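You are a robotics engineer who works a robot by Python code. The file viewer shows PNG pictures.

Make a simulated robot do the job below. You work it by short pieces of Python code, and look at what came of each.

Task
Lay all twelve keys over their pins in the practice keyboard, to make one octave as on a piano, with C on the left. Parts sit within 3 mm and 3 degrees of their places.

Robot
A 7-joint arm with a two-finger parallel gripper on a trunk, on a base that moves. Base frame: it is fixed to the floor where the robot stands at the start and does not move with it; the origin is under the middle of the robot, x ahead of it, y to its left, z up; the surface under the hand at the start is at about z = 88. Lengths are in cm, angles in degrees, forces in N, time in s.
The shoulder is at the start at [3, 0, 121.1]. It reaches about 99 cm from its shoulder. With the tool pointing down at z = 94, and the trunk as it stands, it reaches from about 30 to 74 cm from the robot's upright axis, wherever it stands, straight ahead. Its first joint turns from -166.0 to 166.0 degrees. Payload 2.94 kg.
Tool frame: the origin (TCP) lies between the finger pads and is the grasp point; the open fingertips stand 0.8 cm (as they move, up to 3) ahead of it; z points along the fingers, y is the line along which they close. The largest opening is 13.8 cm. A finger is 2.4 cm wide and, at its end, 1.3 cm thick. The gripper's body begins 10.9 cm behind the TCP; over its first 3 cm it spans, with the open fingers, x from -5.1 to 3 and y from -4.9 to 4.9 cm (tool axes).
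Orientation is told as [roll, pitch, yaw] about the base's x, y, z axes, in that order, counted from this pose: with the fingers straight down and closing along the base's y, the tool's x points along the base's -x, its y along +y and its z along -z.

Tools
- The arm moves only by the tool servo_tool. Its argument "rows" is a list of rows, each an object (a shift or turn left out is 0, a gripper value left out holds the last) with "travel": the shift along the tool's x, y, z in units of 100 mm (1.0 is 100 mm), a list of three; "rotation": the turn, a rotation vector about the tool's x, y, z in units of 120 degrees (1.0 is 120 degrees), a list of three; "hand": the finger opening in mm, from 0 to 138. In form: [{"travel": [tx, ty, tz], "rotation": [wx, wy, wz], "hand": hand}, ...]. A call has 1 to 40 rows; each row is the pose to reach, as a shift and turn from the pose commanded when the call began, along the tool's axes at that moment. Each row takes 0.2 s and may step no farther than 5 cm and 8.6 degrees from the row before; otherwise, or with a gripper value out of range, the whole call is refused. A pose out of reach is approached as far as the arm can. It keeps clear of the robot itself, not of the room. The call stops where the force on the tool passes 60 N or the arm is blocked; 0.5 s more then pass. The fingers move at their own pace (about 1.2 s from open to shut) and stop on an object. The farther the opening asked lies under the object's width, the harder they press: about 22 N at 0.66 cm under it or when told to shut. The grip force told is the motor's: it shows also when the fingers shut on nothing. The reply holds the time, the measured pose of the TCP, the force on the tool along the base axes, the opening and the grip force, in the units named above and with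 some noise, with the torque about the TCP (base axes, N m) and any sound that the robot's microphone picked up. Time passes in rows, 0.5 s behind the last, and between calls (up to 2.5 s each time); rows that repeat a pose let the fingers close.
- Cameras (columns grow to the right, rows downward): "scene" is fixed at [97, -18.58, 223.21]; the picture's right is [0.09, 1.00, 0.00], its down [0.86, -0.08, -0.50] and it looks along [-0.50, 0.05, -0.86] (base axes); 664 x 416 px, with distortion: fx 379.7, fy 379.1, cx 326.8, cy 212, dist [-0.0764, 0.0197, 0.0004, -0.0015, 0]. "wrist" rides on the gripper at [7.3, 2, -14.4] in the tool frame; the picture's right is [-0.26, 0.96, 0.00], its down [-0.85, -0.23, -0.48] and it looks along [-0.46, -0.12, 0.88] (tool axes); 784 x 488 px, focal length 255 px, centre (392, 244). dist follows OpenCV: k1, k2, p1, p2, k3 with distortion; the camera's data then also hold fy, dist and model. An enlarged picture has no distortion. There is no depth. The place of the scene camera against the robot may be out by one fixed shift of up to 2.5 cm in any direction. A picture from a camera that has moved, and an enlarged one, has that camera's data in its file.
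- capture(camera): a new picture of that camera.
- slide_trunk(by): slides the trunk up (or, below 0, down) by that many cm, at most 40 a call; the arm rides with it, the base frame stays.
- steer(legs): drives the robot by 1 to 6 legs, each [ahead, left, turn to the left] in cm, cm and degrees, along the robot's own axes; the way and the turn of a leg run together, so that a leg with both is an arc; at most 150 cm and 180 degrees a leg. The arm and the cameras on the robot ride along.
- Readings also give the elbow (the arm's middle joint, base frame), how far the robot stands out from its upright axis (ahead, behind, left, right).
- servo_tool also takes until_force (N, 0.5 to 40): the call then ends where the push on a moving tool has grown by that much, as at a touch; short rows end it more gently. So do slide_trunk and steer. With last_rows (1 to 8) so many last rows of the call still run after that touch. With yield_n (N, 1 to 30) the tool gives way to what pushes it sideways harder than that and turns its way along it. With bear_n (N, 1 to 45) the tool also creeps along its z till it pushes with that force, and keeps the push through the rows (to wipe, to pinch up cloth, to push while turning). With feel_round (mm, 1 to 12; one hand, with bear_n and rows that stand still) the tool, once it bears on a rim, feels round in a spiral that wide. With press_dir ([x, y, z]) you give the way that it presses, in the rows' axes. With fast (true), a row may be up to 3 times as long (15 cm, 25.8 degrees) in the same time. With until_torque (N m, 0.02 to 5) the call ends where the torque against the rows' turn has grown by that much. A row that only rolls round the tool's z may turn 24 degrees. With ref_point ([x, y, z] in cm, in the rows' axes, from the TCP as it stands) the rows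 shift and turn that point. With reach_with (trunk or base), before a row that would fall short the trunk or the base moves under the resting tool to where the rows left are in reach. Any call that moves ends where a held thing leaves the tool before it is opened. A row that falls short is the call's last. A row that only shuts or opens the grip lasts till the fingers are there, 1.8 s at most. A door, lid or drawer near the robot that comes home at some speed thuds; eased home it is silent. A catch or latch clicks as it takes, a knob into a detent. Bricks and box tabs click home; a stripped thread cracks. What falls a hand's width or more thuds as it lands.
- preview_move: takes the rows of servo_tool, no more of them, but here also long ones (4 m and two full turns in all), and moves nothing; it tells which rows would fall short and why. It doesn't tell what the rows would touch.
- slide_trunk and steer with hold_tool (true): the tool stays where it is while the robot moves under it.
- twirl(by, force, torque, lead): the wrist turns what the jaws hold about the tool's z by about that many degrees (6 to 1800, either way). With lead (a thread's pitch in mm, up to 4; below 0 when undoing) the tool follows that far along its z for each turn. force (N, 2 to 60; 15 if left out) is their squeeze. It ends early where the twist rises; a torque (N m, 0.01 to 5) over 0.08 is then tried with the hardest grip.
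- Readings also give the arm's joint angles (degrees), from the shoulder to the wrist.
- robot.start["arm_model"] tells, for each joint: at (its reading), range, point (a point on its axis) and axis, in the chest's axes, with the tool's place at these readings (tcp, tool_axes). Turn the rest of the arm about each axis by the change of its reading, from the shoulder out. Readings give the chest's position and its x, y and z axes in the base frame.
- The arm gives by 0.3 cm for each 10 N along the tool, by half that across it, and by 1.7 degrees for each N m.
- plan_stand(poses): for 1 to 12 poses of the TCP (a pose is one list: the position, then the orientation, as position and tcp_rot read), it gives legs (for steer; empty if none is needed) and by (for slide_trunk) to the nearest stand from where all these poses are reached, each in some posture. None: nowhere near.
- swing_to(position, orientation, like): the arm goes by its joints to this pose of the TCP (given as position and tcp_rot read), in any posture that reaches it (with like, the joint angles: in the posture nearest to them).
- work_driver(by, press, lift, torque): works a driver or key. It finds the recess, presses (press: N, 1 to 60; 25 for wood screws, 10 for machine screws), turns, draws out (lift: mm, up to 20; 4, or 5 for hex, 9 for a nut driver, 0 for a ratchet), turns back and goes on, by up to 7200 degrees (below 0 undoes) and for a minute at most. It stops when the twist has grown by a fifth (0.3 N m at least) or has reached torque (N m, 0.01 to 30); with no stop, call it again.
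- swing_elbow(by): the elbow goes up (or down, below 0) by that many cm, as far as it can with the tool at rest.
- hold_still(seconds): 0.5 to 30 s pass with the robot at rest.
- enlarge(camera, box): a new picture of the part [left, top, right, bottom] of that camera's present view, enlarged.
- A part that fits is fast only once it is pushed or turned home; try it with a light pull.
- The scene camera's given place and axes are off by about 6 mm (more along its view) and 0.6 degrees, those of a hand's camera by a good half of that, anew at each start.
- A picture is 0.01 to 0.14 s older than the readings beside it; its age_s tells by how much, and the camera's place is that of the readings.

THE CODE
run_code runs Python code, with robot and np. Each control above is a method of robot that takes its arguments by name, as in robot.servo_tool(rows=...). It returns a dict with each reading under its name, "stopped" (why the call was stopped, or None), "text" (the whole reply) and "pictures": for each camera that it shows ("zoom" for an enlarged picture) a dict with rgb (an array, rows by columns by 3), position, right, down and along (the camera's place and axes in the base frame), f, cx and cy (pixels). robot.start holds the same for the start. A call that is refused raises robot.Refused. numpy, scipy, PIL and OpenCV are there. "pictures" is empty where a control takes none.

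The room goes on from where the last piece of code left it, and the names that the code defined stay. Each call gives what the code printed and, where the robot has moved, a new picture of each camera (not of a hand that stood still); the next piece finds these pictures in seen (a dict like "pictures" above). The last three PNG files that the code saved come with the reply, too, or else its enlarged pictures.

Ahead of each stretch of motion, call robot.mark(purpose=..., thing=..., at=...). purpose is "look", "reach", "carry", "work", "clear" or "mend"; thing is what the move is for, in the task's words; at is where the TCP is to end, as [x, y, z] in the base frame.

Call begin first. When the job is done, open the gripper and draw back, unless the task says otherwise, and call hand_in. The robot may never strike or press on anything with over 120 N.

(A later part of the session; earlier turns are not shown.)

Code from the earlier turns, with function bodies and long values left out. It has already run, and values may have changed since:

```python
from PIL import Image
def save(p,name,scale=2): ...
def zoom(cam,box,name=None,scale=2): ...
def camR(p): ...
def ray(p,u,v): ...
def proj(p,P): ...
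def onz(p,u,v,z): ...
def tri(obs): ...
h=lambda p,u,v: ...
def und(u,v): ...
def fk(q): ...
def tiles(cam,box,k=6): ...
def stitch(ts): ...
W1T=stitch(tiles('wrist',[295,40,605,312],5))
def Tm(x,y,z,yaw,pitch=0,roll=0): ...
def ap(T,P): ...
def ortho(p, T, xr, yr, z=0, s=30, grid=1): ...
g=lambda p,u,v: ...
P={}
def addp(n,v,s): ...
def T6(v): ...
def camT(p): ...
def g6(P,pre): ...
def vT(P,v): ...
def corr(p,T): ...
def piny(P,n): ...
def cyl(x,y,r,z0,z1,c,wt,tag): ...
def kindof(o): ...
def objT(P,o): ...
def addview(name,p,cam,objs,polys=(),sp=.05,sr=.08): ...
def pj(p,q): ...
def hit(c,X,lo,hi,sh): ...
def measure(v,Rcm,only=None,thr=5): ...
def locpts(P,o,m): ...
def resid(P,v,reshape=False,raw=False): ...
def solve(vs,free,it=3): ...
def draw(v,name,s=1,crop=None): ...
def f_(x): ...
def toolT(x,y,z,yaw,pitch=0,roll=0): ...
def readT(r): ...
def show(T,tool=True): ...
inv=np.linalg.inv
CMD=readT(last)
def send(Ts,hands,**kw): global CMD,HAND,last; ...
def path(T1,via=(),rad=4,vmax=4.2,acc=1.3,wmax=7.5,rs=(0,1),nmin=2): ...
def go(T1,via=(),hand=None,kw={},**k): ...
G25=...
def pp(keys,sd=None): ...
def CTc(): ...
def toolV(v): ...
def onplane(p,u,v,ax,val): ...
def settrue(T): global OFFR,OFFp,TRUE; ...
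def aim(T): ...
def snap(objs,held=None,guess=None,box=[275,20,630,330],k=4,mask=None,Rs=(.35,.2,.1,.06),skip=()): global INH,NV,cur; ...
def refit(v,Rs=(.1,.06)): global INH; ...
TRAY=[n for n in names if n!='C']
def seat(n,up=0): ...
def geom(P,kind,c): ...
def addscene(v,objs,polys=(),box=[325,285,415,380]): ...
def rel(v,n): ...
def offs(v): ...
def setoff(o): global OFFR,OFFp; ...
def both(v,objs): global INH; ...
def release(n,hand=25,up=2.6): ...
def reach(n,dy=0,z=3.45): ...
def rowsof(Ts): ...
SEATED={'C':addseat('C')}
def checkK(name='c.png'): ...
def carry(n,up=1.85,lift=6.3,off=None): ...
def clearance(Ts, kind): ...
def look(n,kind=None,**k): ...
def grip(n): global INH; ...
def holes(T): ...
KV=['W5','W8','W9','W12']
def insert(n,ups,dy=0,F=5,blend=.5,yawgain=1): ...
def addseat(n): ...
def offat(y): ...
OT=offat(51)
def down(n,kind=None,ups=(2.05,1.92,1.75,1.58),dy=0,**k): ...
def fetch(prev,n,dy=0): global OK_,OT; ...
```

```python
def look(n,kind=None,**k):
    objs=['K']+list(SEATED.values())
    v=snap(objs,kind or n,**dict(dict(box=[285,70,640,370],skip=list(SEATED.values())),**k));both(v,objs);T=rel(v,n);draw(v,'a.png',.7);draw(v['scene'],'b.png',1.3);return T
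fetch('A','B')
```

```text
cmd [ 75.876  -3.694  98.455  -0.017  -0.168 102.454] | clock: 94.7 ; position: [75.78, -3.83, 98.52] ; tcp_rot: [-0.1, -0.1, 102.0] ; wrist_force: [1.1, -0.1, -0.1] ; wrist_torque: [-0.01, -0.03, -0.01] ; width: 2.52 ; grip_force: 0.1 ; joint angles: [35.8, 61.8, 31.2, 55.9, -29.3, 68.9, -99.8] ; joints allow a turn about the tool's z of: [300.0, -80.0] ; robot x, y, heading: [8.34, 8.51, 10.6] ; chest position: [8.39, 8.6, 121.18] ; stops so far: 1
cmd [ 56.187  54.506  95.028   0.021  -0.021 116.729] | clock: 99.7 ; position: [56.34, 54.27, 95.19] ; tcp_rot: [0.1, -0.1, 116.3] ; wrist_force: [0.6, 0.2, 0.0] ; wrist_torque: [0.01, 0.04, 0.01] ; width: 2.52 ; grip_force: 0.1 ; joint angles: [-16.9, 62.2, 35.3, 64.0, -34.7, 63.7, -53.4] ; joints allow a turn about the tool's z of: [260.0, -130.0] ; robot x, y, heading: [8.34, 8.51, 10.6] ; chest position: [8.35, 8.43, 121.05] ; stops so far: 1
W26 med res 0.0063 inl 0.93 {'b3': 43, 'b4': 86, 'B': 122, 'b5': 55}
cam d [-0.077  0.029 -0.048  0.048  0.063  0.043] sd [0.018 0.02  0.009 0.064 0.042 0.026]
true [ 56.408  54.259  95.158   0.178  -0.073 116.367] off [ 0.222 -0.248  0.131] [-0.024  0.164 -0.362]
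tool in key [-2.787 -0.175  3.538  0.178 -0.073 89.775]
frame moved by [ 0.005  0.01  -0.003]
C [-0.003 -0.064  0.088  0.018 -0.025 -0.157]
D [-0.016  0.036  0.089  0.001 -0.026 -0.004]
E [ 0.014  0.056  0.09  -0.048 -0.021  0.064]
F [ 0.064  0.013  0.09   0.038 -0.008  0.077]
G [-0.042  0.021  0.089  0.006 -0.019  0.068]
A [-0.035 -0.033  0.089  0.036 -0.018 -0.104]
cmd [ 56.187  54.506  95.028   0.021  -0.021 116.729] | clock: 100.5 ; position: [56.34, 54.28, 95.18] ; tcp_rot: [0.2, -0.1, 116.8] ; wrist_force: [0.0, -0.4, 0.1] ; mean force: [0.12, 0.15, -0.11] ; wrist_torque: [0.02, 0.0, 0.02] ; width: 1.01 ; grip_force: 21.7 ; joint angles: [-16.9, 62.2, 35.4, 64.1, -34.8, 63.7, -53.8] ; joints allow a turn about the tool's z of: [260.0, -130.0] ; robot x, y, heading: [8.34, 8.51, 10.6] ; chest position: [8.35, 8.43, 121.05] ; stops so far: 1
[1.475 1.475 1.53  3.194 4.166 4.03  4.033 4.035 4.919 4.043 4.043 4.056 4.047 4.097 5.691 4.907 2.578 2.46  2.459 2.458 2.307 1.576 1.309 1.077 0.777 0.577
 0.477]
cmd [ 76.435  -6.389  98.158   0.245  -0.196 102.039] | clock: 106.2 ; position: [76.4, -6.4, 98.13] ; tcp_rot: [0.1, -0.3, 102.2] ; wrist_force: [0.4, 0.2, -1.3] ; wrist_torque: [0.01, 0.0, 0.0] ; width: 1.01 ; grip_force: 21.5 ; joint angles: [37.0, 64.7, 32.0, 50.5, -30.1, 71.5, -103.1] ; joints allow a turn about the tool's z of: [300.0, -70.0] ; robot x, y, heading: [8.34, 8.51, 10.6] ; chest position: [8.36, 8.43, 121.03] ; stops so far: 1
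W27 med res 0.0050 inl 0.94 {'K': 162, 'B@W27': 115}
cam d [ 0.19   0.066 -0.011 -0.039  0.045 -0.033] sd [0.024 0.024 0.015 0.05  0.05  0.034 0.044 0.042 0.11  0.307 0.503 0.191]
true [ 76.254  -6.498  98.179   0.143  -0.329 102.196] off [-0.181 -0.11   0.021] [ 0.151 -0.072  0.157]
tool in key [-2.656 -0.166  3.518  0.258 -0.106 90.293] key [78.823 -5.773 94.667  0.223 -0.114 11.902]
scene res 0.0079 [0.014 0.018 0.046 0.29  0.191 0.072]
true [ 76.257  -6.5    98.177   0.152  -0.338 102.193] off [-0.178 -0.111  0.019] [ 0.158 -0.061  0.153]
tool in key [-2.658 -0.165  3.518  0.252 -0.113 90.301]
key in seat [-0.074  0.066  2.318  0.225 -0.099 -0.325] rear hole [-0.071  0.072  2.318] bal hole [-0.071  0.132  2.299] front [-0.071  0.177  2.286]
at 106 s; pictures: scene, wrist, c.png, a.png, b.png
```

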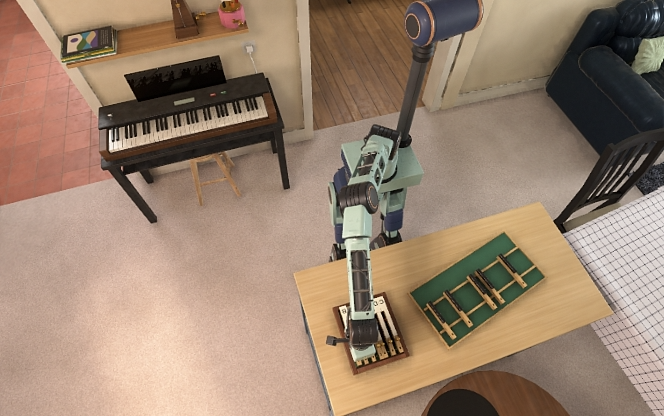

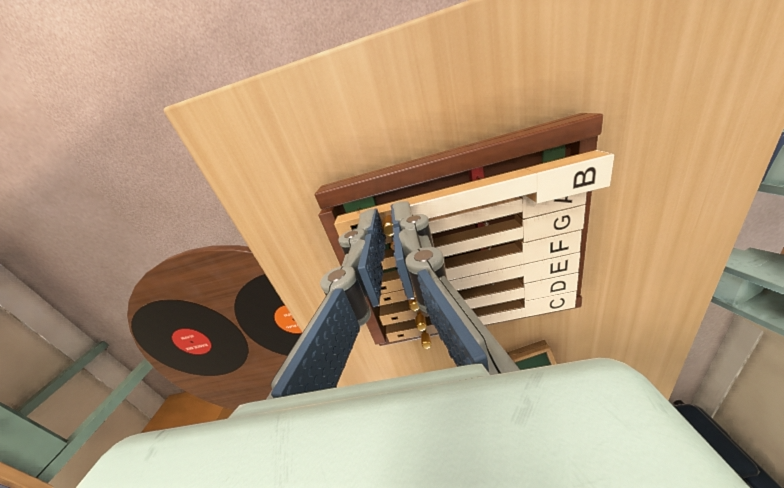

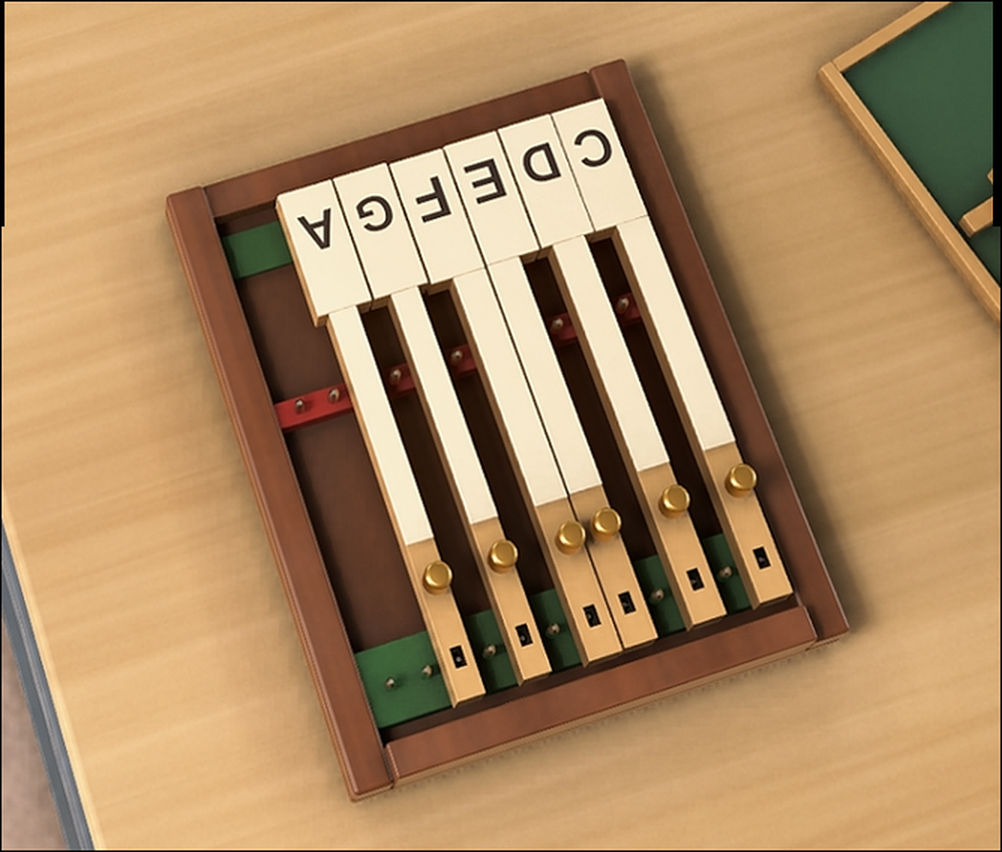

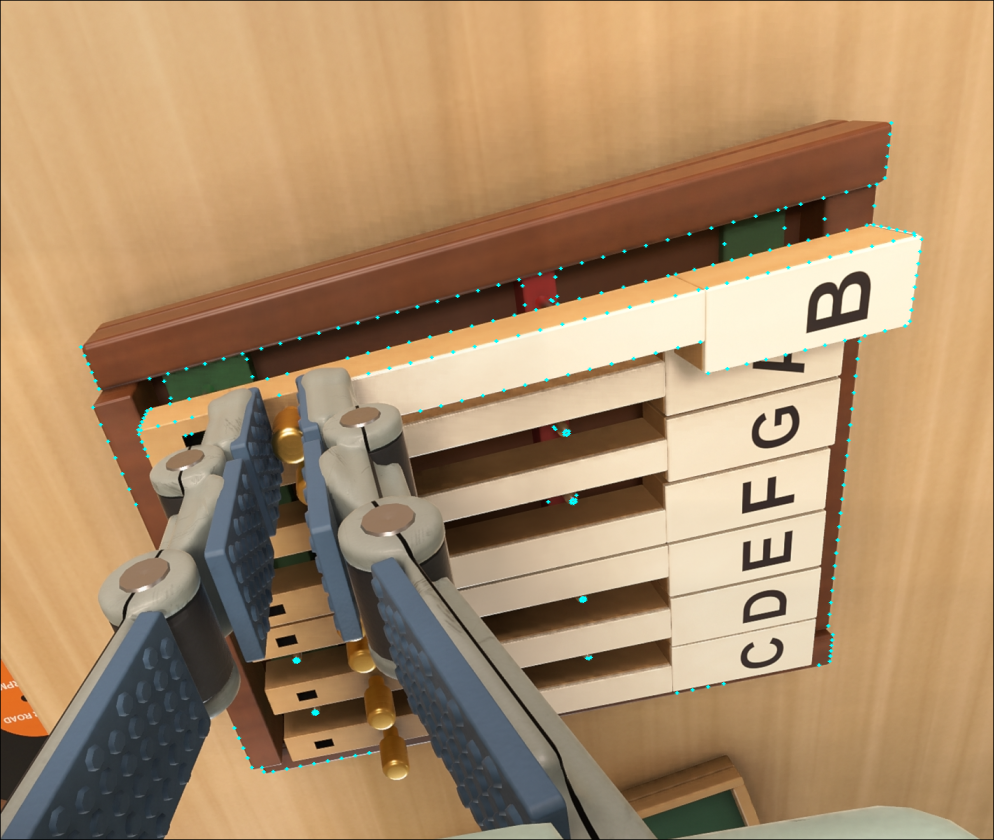

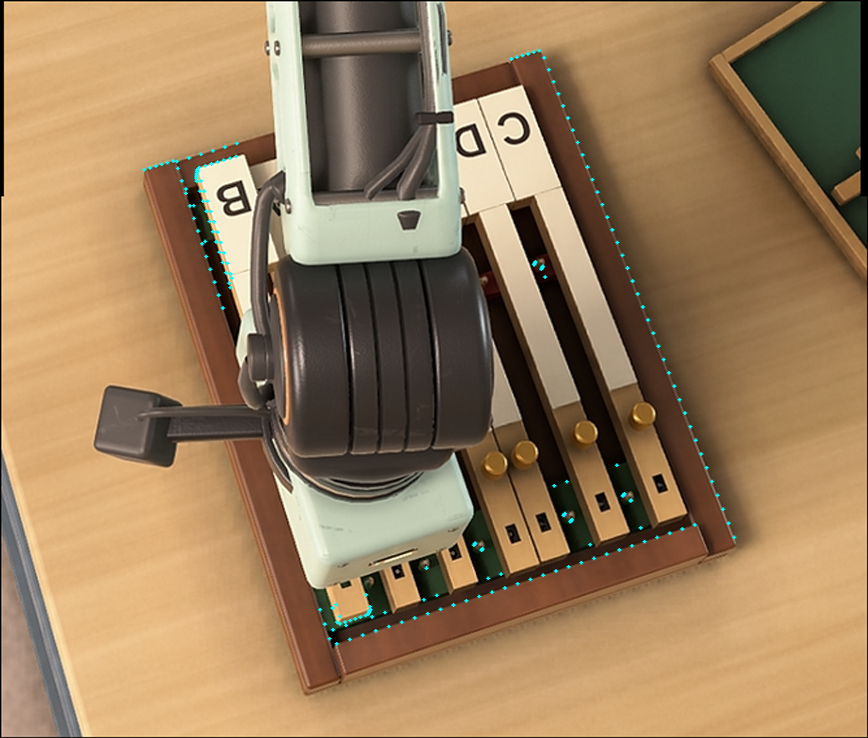

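```python
r=insert('B',(2.22,2.12,2.03),dy=-.02);T=look('B')
e=holes(T);front=ap(T,[P['xf'],0,-P['H']])[1]
if np.abs(e[:,:2]).max()<.1 and front<.07:
    KV.append(cur['name'])
    r=insert('B',(1.9,1.72,1.5,1.27,1.0,.7,.42,.2,.06),dy=-.02,blend=0,yawgain=.5);look('B')
```

```text
cmd [ 76.503  -6.447  97.841   0.246  -0.196 102.364] | clock: 107.2 ; position: [76.49, -6.6, 97.89] ; tcp_rot: [0.1, -0.3, 102.2] ; wrist_force: [0.3, -0.1, -0.3] ; wrist_torque: [0.01, -0.04, 0.01] ; width: 1.01 ; grip_force: 21.3 ; joint angles: [37.1, 64.9, 31.9, 50.5, -30.1, 71.3, -103.1] ; joints allow a turn about the tool's z of: [300.0, -70.0] ; robot x, y, heading: [8.34, 8.51, 10.6] ; chest position: [8.35, 8.42, 121.03] ; stops so far: 1
W28 med res 0.0049 inl 0.95 {'K': 147, 'B@W28': 115}
cam d [ 0.198  0.007 -0.056 -0.01   0.152 -0.074] sd [0.025 0.025 0.015 0.052 0.053 0.036 0.043 0.043 0.11  0.309 0.503 0.192]
true [ 76.262  -6.595  97.889   0.144  -0.314 102.199] off [-0.241 -0.148  0.048] [ 0.136 -0.074 -0.165]
tool in key [-2.648 -0.162  3.507  0.327 -0.098 90.314] key [78.829 -5.876 94.39   0.217 -0.181 11.885]
scene res 0.0083 [0.014 0.018 0.046 0.291 0.194 0.072]
true [ 76.265  -6.597  97.887   0.153  -0.324 102.197] off [-0.239 -0.15   0.046] [ 0.145 -0.064 -0.167]
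tool in key [-2.656 -0.163  3.514  0.281 -0.111 90.304]
key in seat [-0.088 -0.033  2.033  0.213 -0.128 -0.323] rear hole [-0.084 -0.027  2.033] bal hole [-0.084  0.033  2.009] front [-0.084  0.077  1.992]
at 107 s; pictures: scene, wrist, a.png, b.png
```

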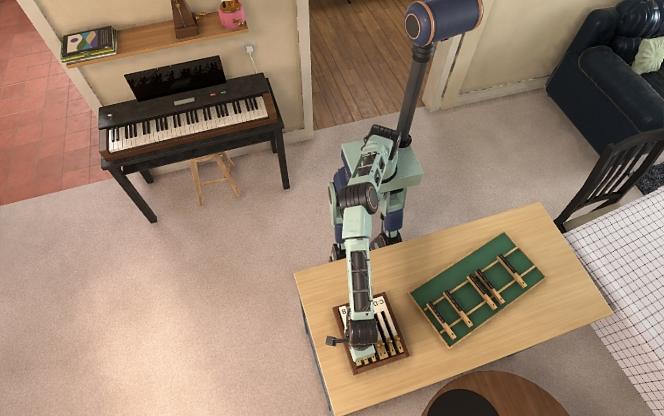

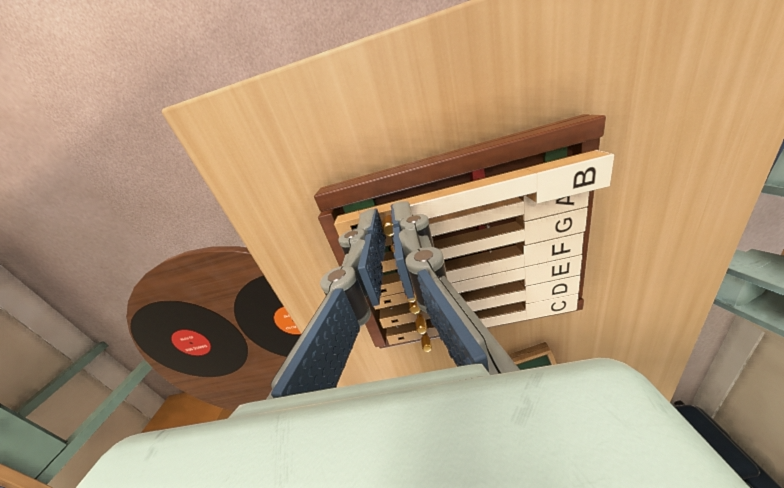

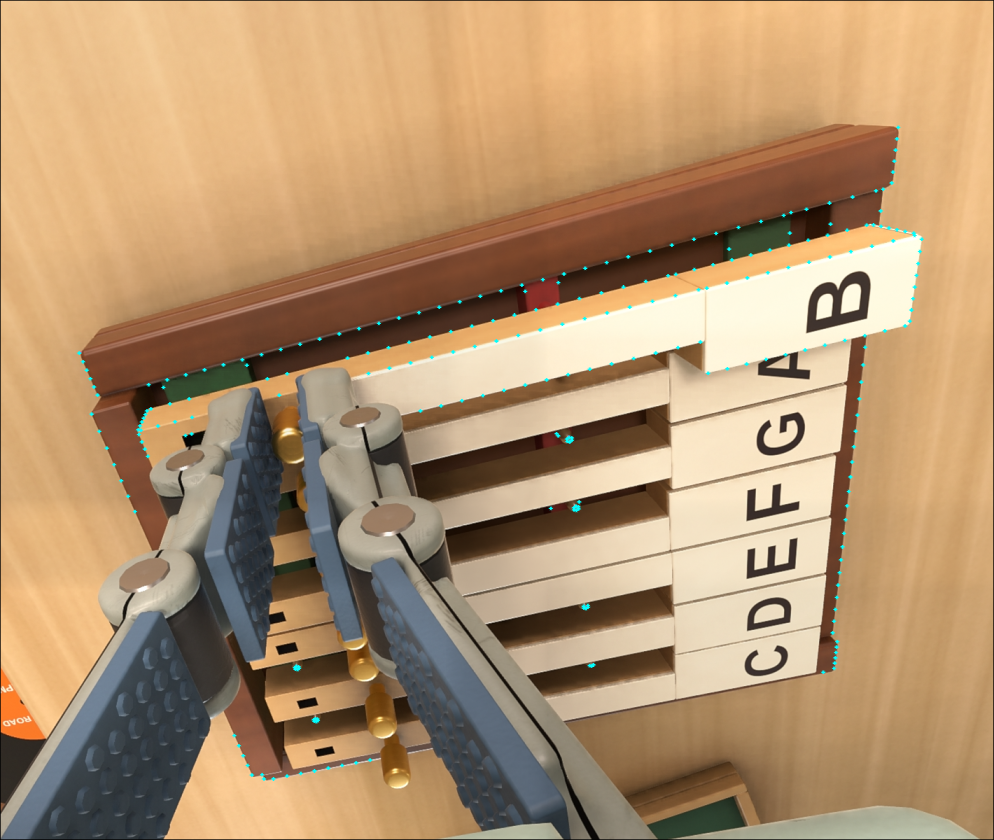

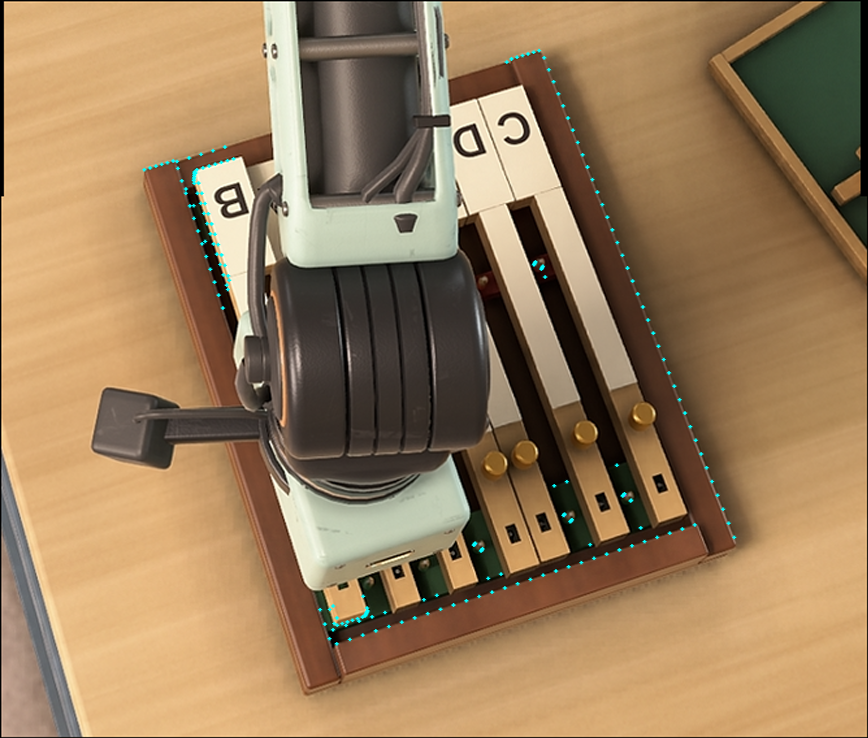

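```python
r=insert('B',(1.95,1.85,1.7,1.55),dy=-.025,blend=.3,yawgain=.4);T=look('B')
e=holes(T)
if np.abs(e[:,:2]).max()<.12 and not r['stopped'] and abs(e[1,2]-e[0,2])<.07:
    KV.append(cur['name'])
    r=insert('B',(1.42,1.22,.98,.7,.42,.2,.06),dy=-.015,blend=0,yawgain=.5);look('B')
```

```text
cmd [ 76.558  -6.449  97.357   0.246  -0.197 102.493] | clock: 108.4 ; position: [76.41, -6.56, 97.45] ; tcp_rot: [0.1, -0.2, 102.2] ; wrist_force: [-0.4, -0.2, -1.1] ; wrist_torque: [0.03, 0.0, 0.02] ; width: 1.01 ; grip_force: 22.4 ; joint angles: [37.0, 65.2, 31.8, 50.7, -30.2, 70.7, -103.0] ; joints allow a turn about the tool's z of: [300.0, -70.0] ; robot x, y, heading: [8.34, 8.51, 10.6] ; chest position: [8.34, 8.43, 121.03] ; stops so far: 1
W29 med res 0.0047 inl 0.93 {'K': 147, 'B@W29': 115}
cam d [ 0.222  0.119 -0.017 -0.076  0.108 -0.022] sd [0.025 0.024 0.015 0.051 0.053 0.035 0.043 0.043 0.11  0.309 0.504 0.193]
true [ 76.264  -6.539  97.398   0.146  -0.306 102.207] off [-0.295 -0.09   0.041] [ 0.128 -0.075 -0.286]
tool in key [-2.649 -0.159  3.506  0.344 -0.072 90.316] key [78.832 -5.821 93.901  0.234 -0.197 11.89 ]
scene res 0.0077 [0.014 0.018 0.046 0.291 0.191 0.071]
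true [ 76.265  -6.54   97.396   0.152  -0.312 102.205] off [-0.293 -0.091  0.039] [ 0.132 -0.067 -0.288]
tool in key [-2.648 -0.157  3.504  0.357 -0.079 90.329]
key in seat [-0.079  0.016  1.556  0.234 -0.203 -0.34 ] rear hole [-0.073  0.023  1.556] bal hole [-0.073  0.086  1.518] front [-0.073  0.133  1.49 ]
cmd [ 76.644  -6.498  95.886   0.246  -0.197 102.663] | clock: 110.2 ; position: [76.66, -6.62, 96.07] ; tcp_rot: [0.0, -0.3, 102.6] ; wrist_force: [-0.1, -0.3, -0.1] ; wrist_torque: [0.05, -0.02, 0.01] ; width: 1.01 ; grip_force: 21.7 ; joint angles: [36.8, 66.6, 31.5, 50.3, -30.5, 69.7, -103.5] ; joints allow a turn about the tool's z of: [300.0, -70.0] ; robot x, y, heading: [8.34, 8.51, 10.6] ; chest position: [8.35, 8.43, 121.03] ; stops so far: 1
W30 med res 0.0043 inl 0.95 {'K': 148, 'B@W30': 115}
cam d [ 0.182 -0.002  0.024 -0.106  0.022 -0.062] sd [0.022 0.022 0.014 0.048 0.048 0.035 0.044 0.043 0.111 0.308 0.508 0.193]
true [ 76.429  -6.572  96.006   0.086  -0.31  102.689] off [-0.216 -0.074  0.12 ] [ 0.146 -0.131  0.025]
tool in key [-2.637 -0.134  3.482  0.343  0.328 90.441] key [78.984 -5.841 92.537  0.641 -0.252 12.247]
scene res 0.0088 [0.015 0.018 0.047 0.289 0.195 0.072]
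true [ 76.431  -6.571  96.003   0.096  -0.318 102.685] off [-0.214 -0.073  0.117] [ 0.151 -0.12   0.022]
tool in key [-2.648 -0.137  3.493  0.274  0.325 90.425]
key in seat [ 0.074 -0.027  0.174  0.644 -0.173  0.045] rear hole [ 0.079 -0.009  0.174] bal hole [ 0.079 -0.018  0.141] front [ 0.079 -0.024  0.118]
at 110 s; pictures: scene, wrist, a.png, b.png
```

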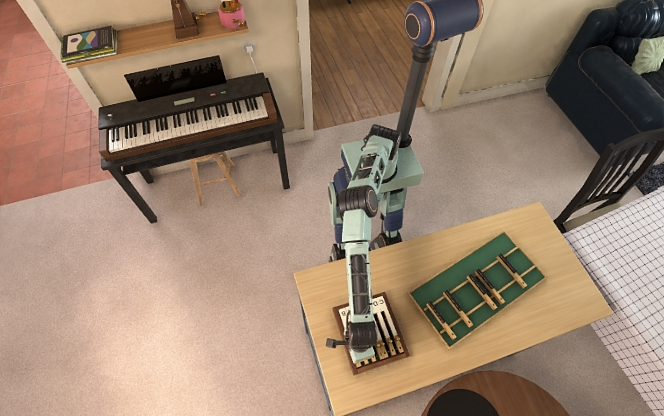

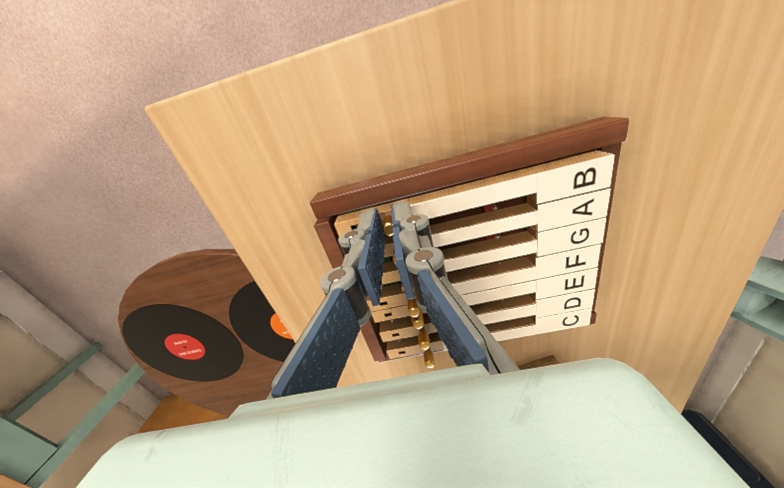

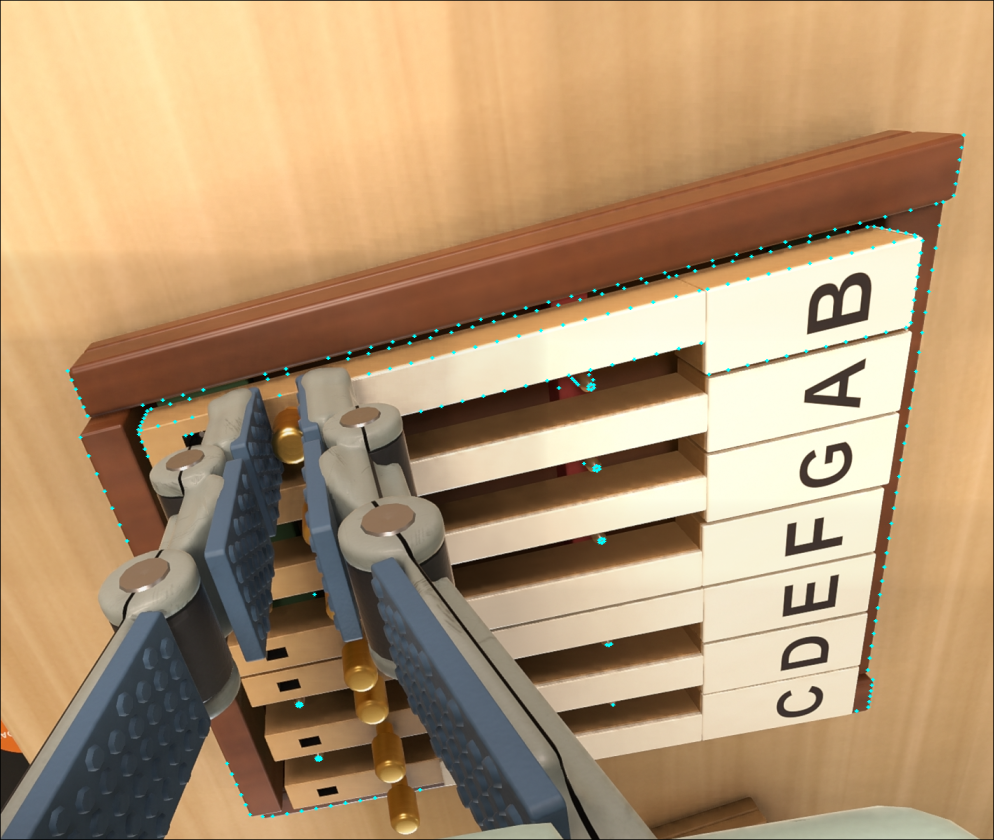

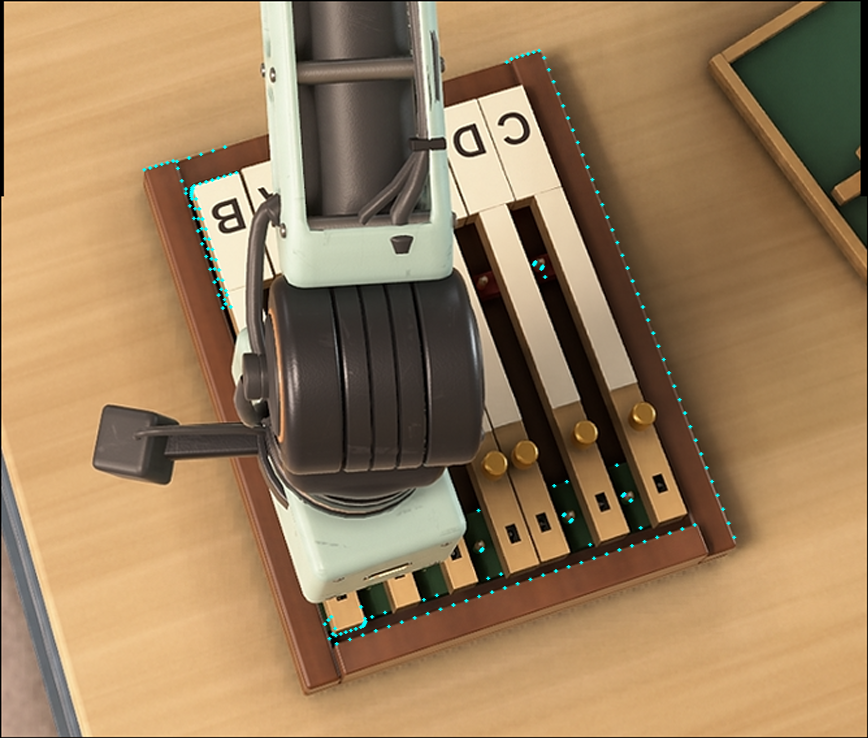

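```python
fz=zoom('wrist',[322,180,452,261])
ft=corr(fz,CTc())
Tp=np.eye(4);Tp[:3,0]=[0,1,0];Tp[:3,1]=[0,0,-1];Tp[:3,2]=np.cross(Tp[:3,0],Tp[:3,1]);Tp[:3,3]=[1.15,0,0]
Image.fromarray(ortho(ft,Tp,(-3.5,3.5),(-4,2),0,150,.5)).save('a.png')
fo=corr(W1T,CTc())
Image.fromarray(ortho(fo,Tp,(5.5,10.5),(-2,4),0,150,.5)).save('b.png')
```

```text
at 110 s; pictures: a.png, b.png
```

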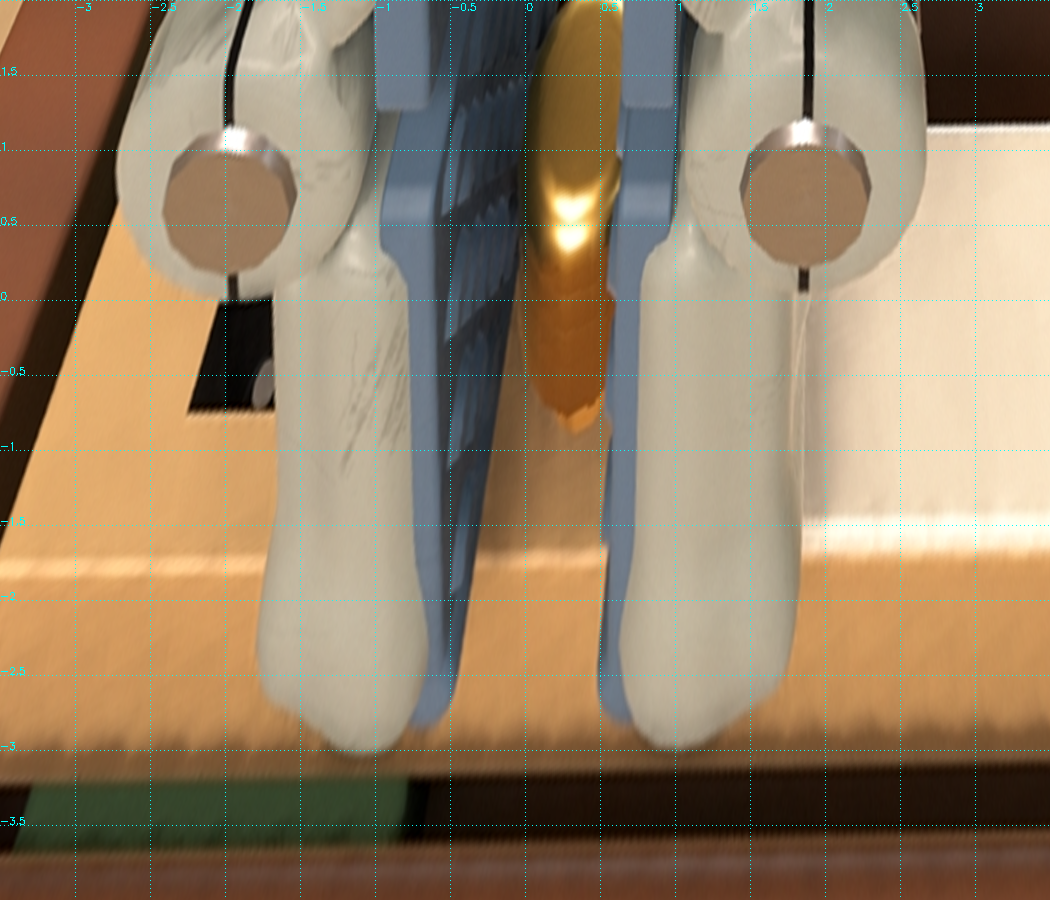

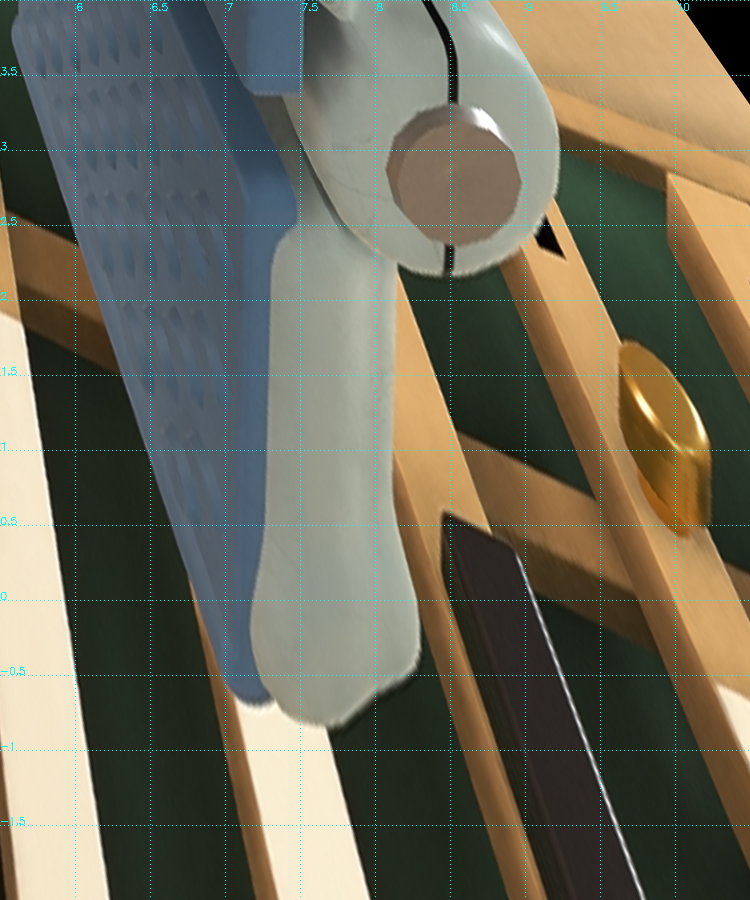

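```python
release('B');SEATED['B']=addseat('B')
XG=-7.3
def reachb(n,z=3.45):
    Tg=objT(P,n)@toolT(XG,0,z,0);setoff(OT);A=aim(Tg)
    robot.mark(purpose='reach',thing='black key',at=Tg[:3,3].tolist())
    d=A[:2,3]-CMD[:2,3];d/=np.linalg.norm(d)
    A1=A.copy();A1[2,3]+=.9
    Ts=path(A1,[[*(CMD[:2,3]+6*d),99.8],[*A[:2,3],99.8]],rad=[(4,5),(6,2.5)],vmax=4,acc=1.2,rs=(.02,.92))
    for u in (.45,.15,0):
        T=A.copy();T[2,3]+=u;Ts.append(T)
    return Ts,Tg
OT=offat(25);Ts,Tg=reachb('b1');print(robot.preview_move(rows=rowsof(Ts))['text'],len(Ts))
r=send(Ts,[25]*len(Ts))
v=snap(TRAY,mask=G25,box=[290,40,660,370]);print('tool in key',show(inv(objT(P,'b1'))@TRUE));draw(v,'a.png',.9);checkK()
```

```text
cmd [ 76.644  -6.498  98.486   0.246  -0.197 102.663] | clock: 112.1 ; position: [76.64, -6.61, 98.48] ; tcp_rot: [0.0, -0.3, 102.5] ; wrist_force: [1.3, 0.2, -0.2] ; wrist_torque: [0.01, -0.01, -0.01] ; width: 2.53 ; grip_force: 0.1 ; joint angles: [36.8, 64.8, 31.8, 49.4, -29.8, 72.2, -104.0] ; joints allow a turn about the tool's z of: [300.0, -70.0] ; robot x, y, heading: [8.35, 8.51, 10.6] ; chest position: [8.35, 8.43, 121.03] ; stops so far: 1
every row is in reach 18
cmd [66.334 24.672 94.97   0.014  0.003 26.636] | clock: 116.0 ; position: [66.23, 24.57, 95.06] ; tcp_rot: [0.1, -0.3, 26.4] ; wrist_force: [-0.1, 0.0, -0.1] ; wrist_torque: [0.01, 0.01, -0.01] ; width: 2.53 ; grip_force: 0.0 ; joint angles: [5.9, 48.1, 16.6, 85.0, -16.2, 48.9, 0.3] ; joints allow a turn about the tool's z of: [220.0, -200.0] ; robot x, y, heading: [8.34, 8.51, 10.6] ; chest position: [8.34, 8.43, 121.04] ; stops so far: 1
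W31 med res 0.0064 inl 0.89 {'b1': 79, 'b2': 108, 'b3': 65}
cam d [ 0.034  0.05  -0.004  0.01  -0.     0.106] sd [0.013 0.025 0.011 0.06  0.033 0.021]
true [66.342 24.448 95.055  0.078 -0.24  26.466] off [ 0.008 -0.224  0.085] [ 0.166 -0.189 -0.17 ]
tool in key [-7.324 -0.091  3.435  0.078 -0.24  -0.011]
frame moved by [0.004 0.017 0.013]
C [-0.002 -0.072  0.088  0.017 -0.025 -0.175]
D [-0.015  0.028  0.089  0.002 -0.026 -0.017]
E [ 0.014  0.049  0.09  -0.051 -0.02   0.049]
F [ 0.062  0.006  0.09   0.038 -0.011  0.061]
G [-0.044  0.014  0.089  0.015 -0.018  0.064]
A [-0.038 -0.04   0.089  0.001 -0.021 -0.155]
B [ 0.084 -0.026  0.089 -0.014 -0.019 -0.02 ]
at 116 s; pictures: scene, wrist, a.png, c.png
```

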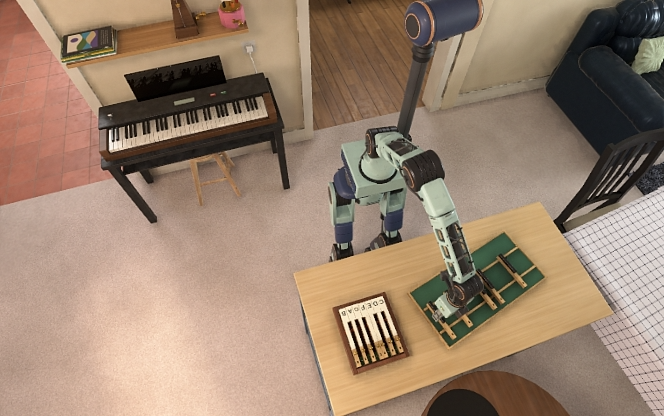

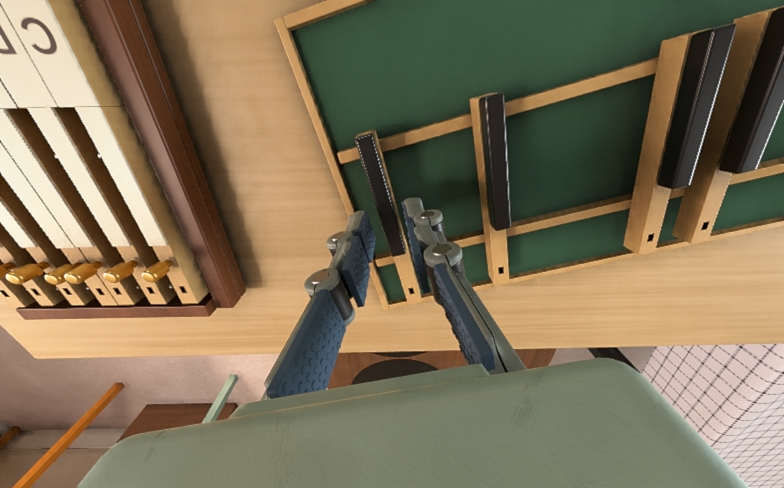

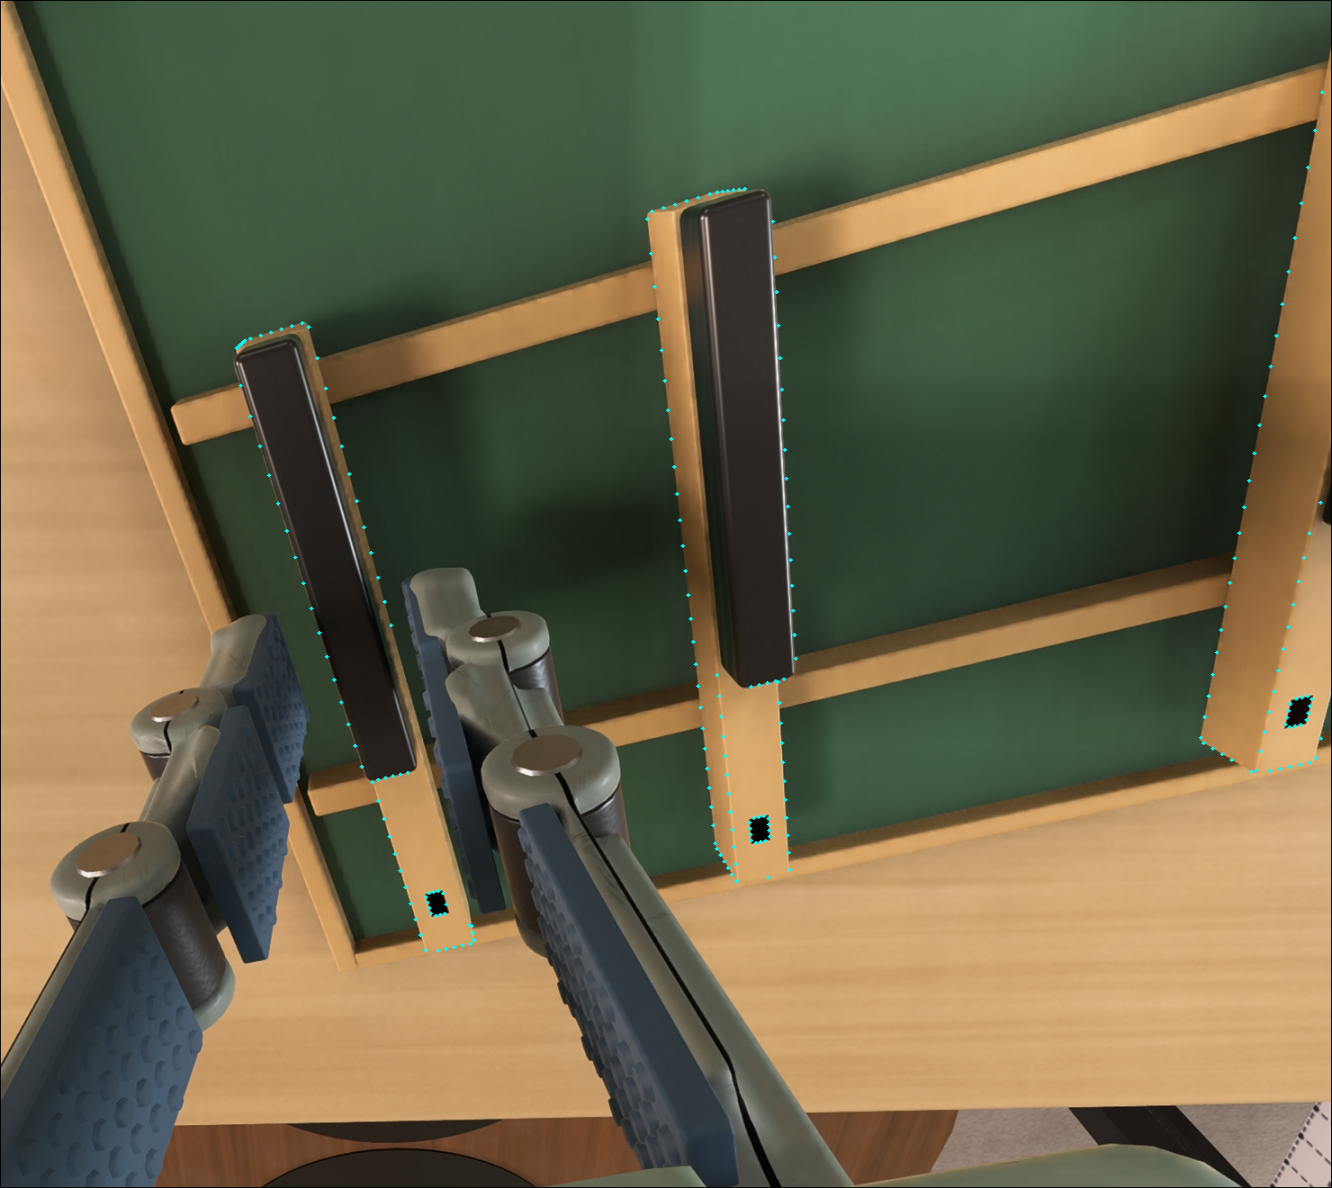

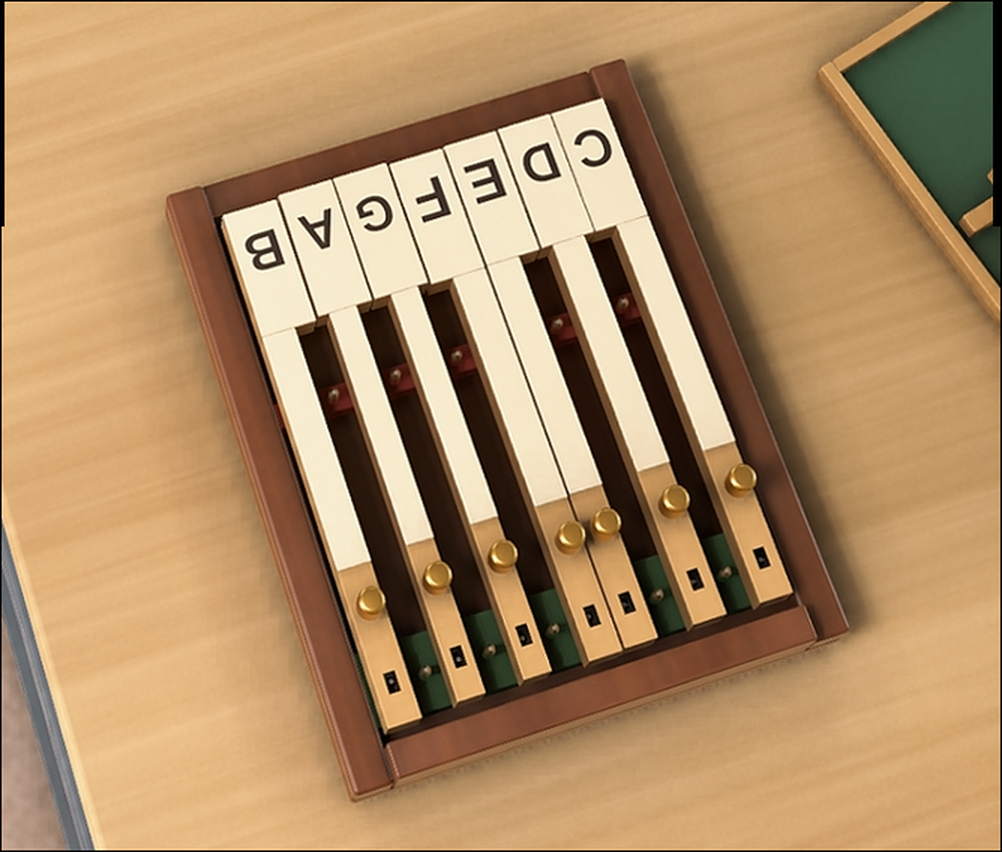

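```python
TVb=[cur['name']]
r=grip('b1')
v=snap(TRAY,'b',box=[290,40,660,370],Rs=(.2,.1,.06));draw(v,'a.png',.9)
fz=zoom('wrist',[322,180,452,261]);ft=corr(fz,CTc())
Image.fromarray(ortho(ft,Tp,(-3.5,3.5),(-4,2),0,120,.5)).save('b.png')
```

```text
cmd [66.334 24.672 94.97   0.014  0.003 26.636] | clock: 116.8 ; position: [66.24, 24.57, 95.05] ; tcp_rot: [0.1, -0.3, 26.4] ; wrist_force: [0.1, 0.1, 0.2] ; mean force: [-0.4, 0.09, -0.24] ; wrist_torque: [0.03, -0.03, 0.01] ; width: 1.16 ; grip_force: 21.9 ; joint angles: [5.9, 48.1, 16.6, 85.0, -16.2, 48.9, 0.3] ; joints allow a turn about the tool's z of: [220.0, -200.0] ; robot x, y, heading: [8.34, 8.51, 10.6] ; chest position: [8.35, 8.43, 121.03] ; stops so far: 1
W32 med res 0.0059 inl 0.87 {'b2': 108, 'b3': 65, 'b@W32': 35}
cam d [ 0.046  0.045 -0.011 -0.006 -0.007  0.104] sd [0.014 0.029 0.018 0.066 0.043 0.033 0.016 0.025 0.083 0.547 0.948 0.16 ]
true [66.349 24.456 95.043  0.062 -0.263 26.463] off [ 0.015 -0.216  0.073] [ 0.162 -0.216 -0.173]
tool in key [-7.343 -0.078  3.304  0.025 -0.742  0.193] key [72.873 27.766 91.677  0.035  0.479 26.271]
at 117 s; pictures: scene, wrist, a.png, b.png
```

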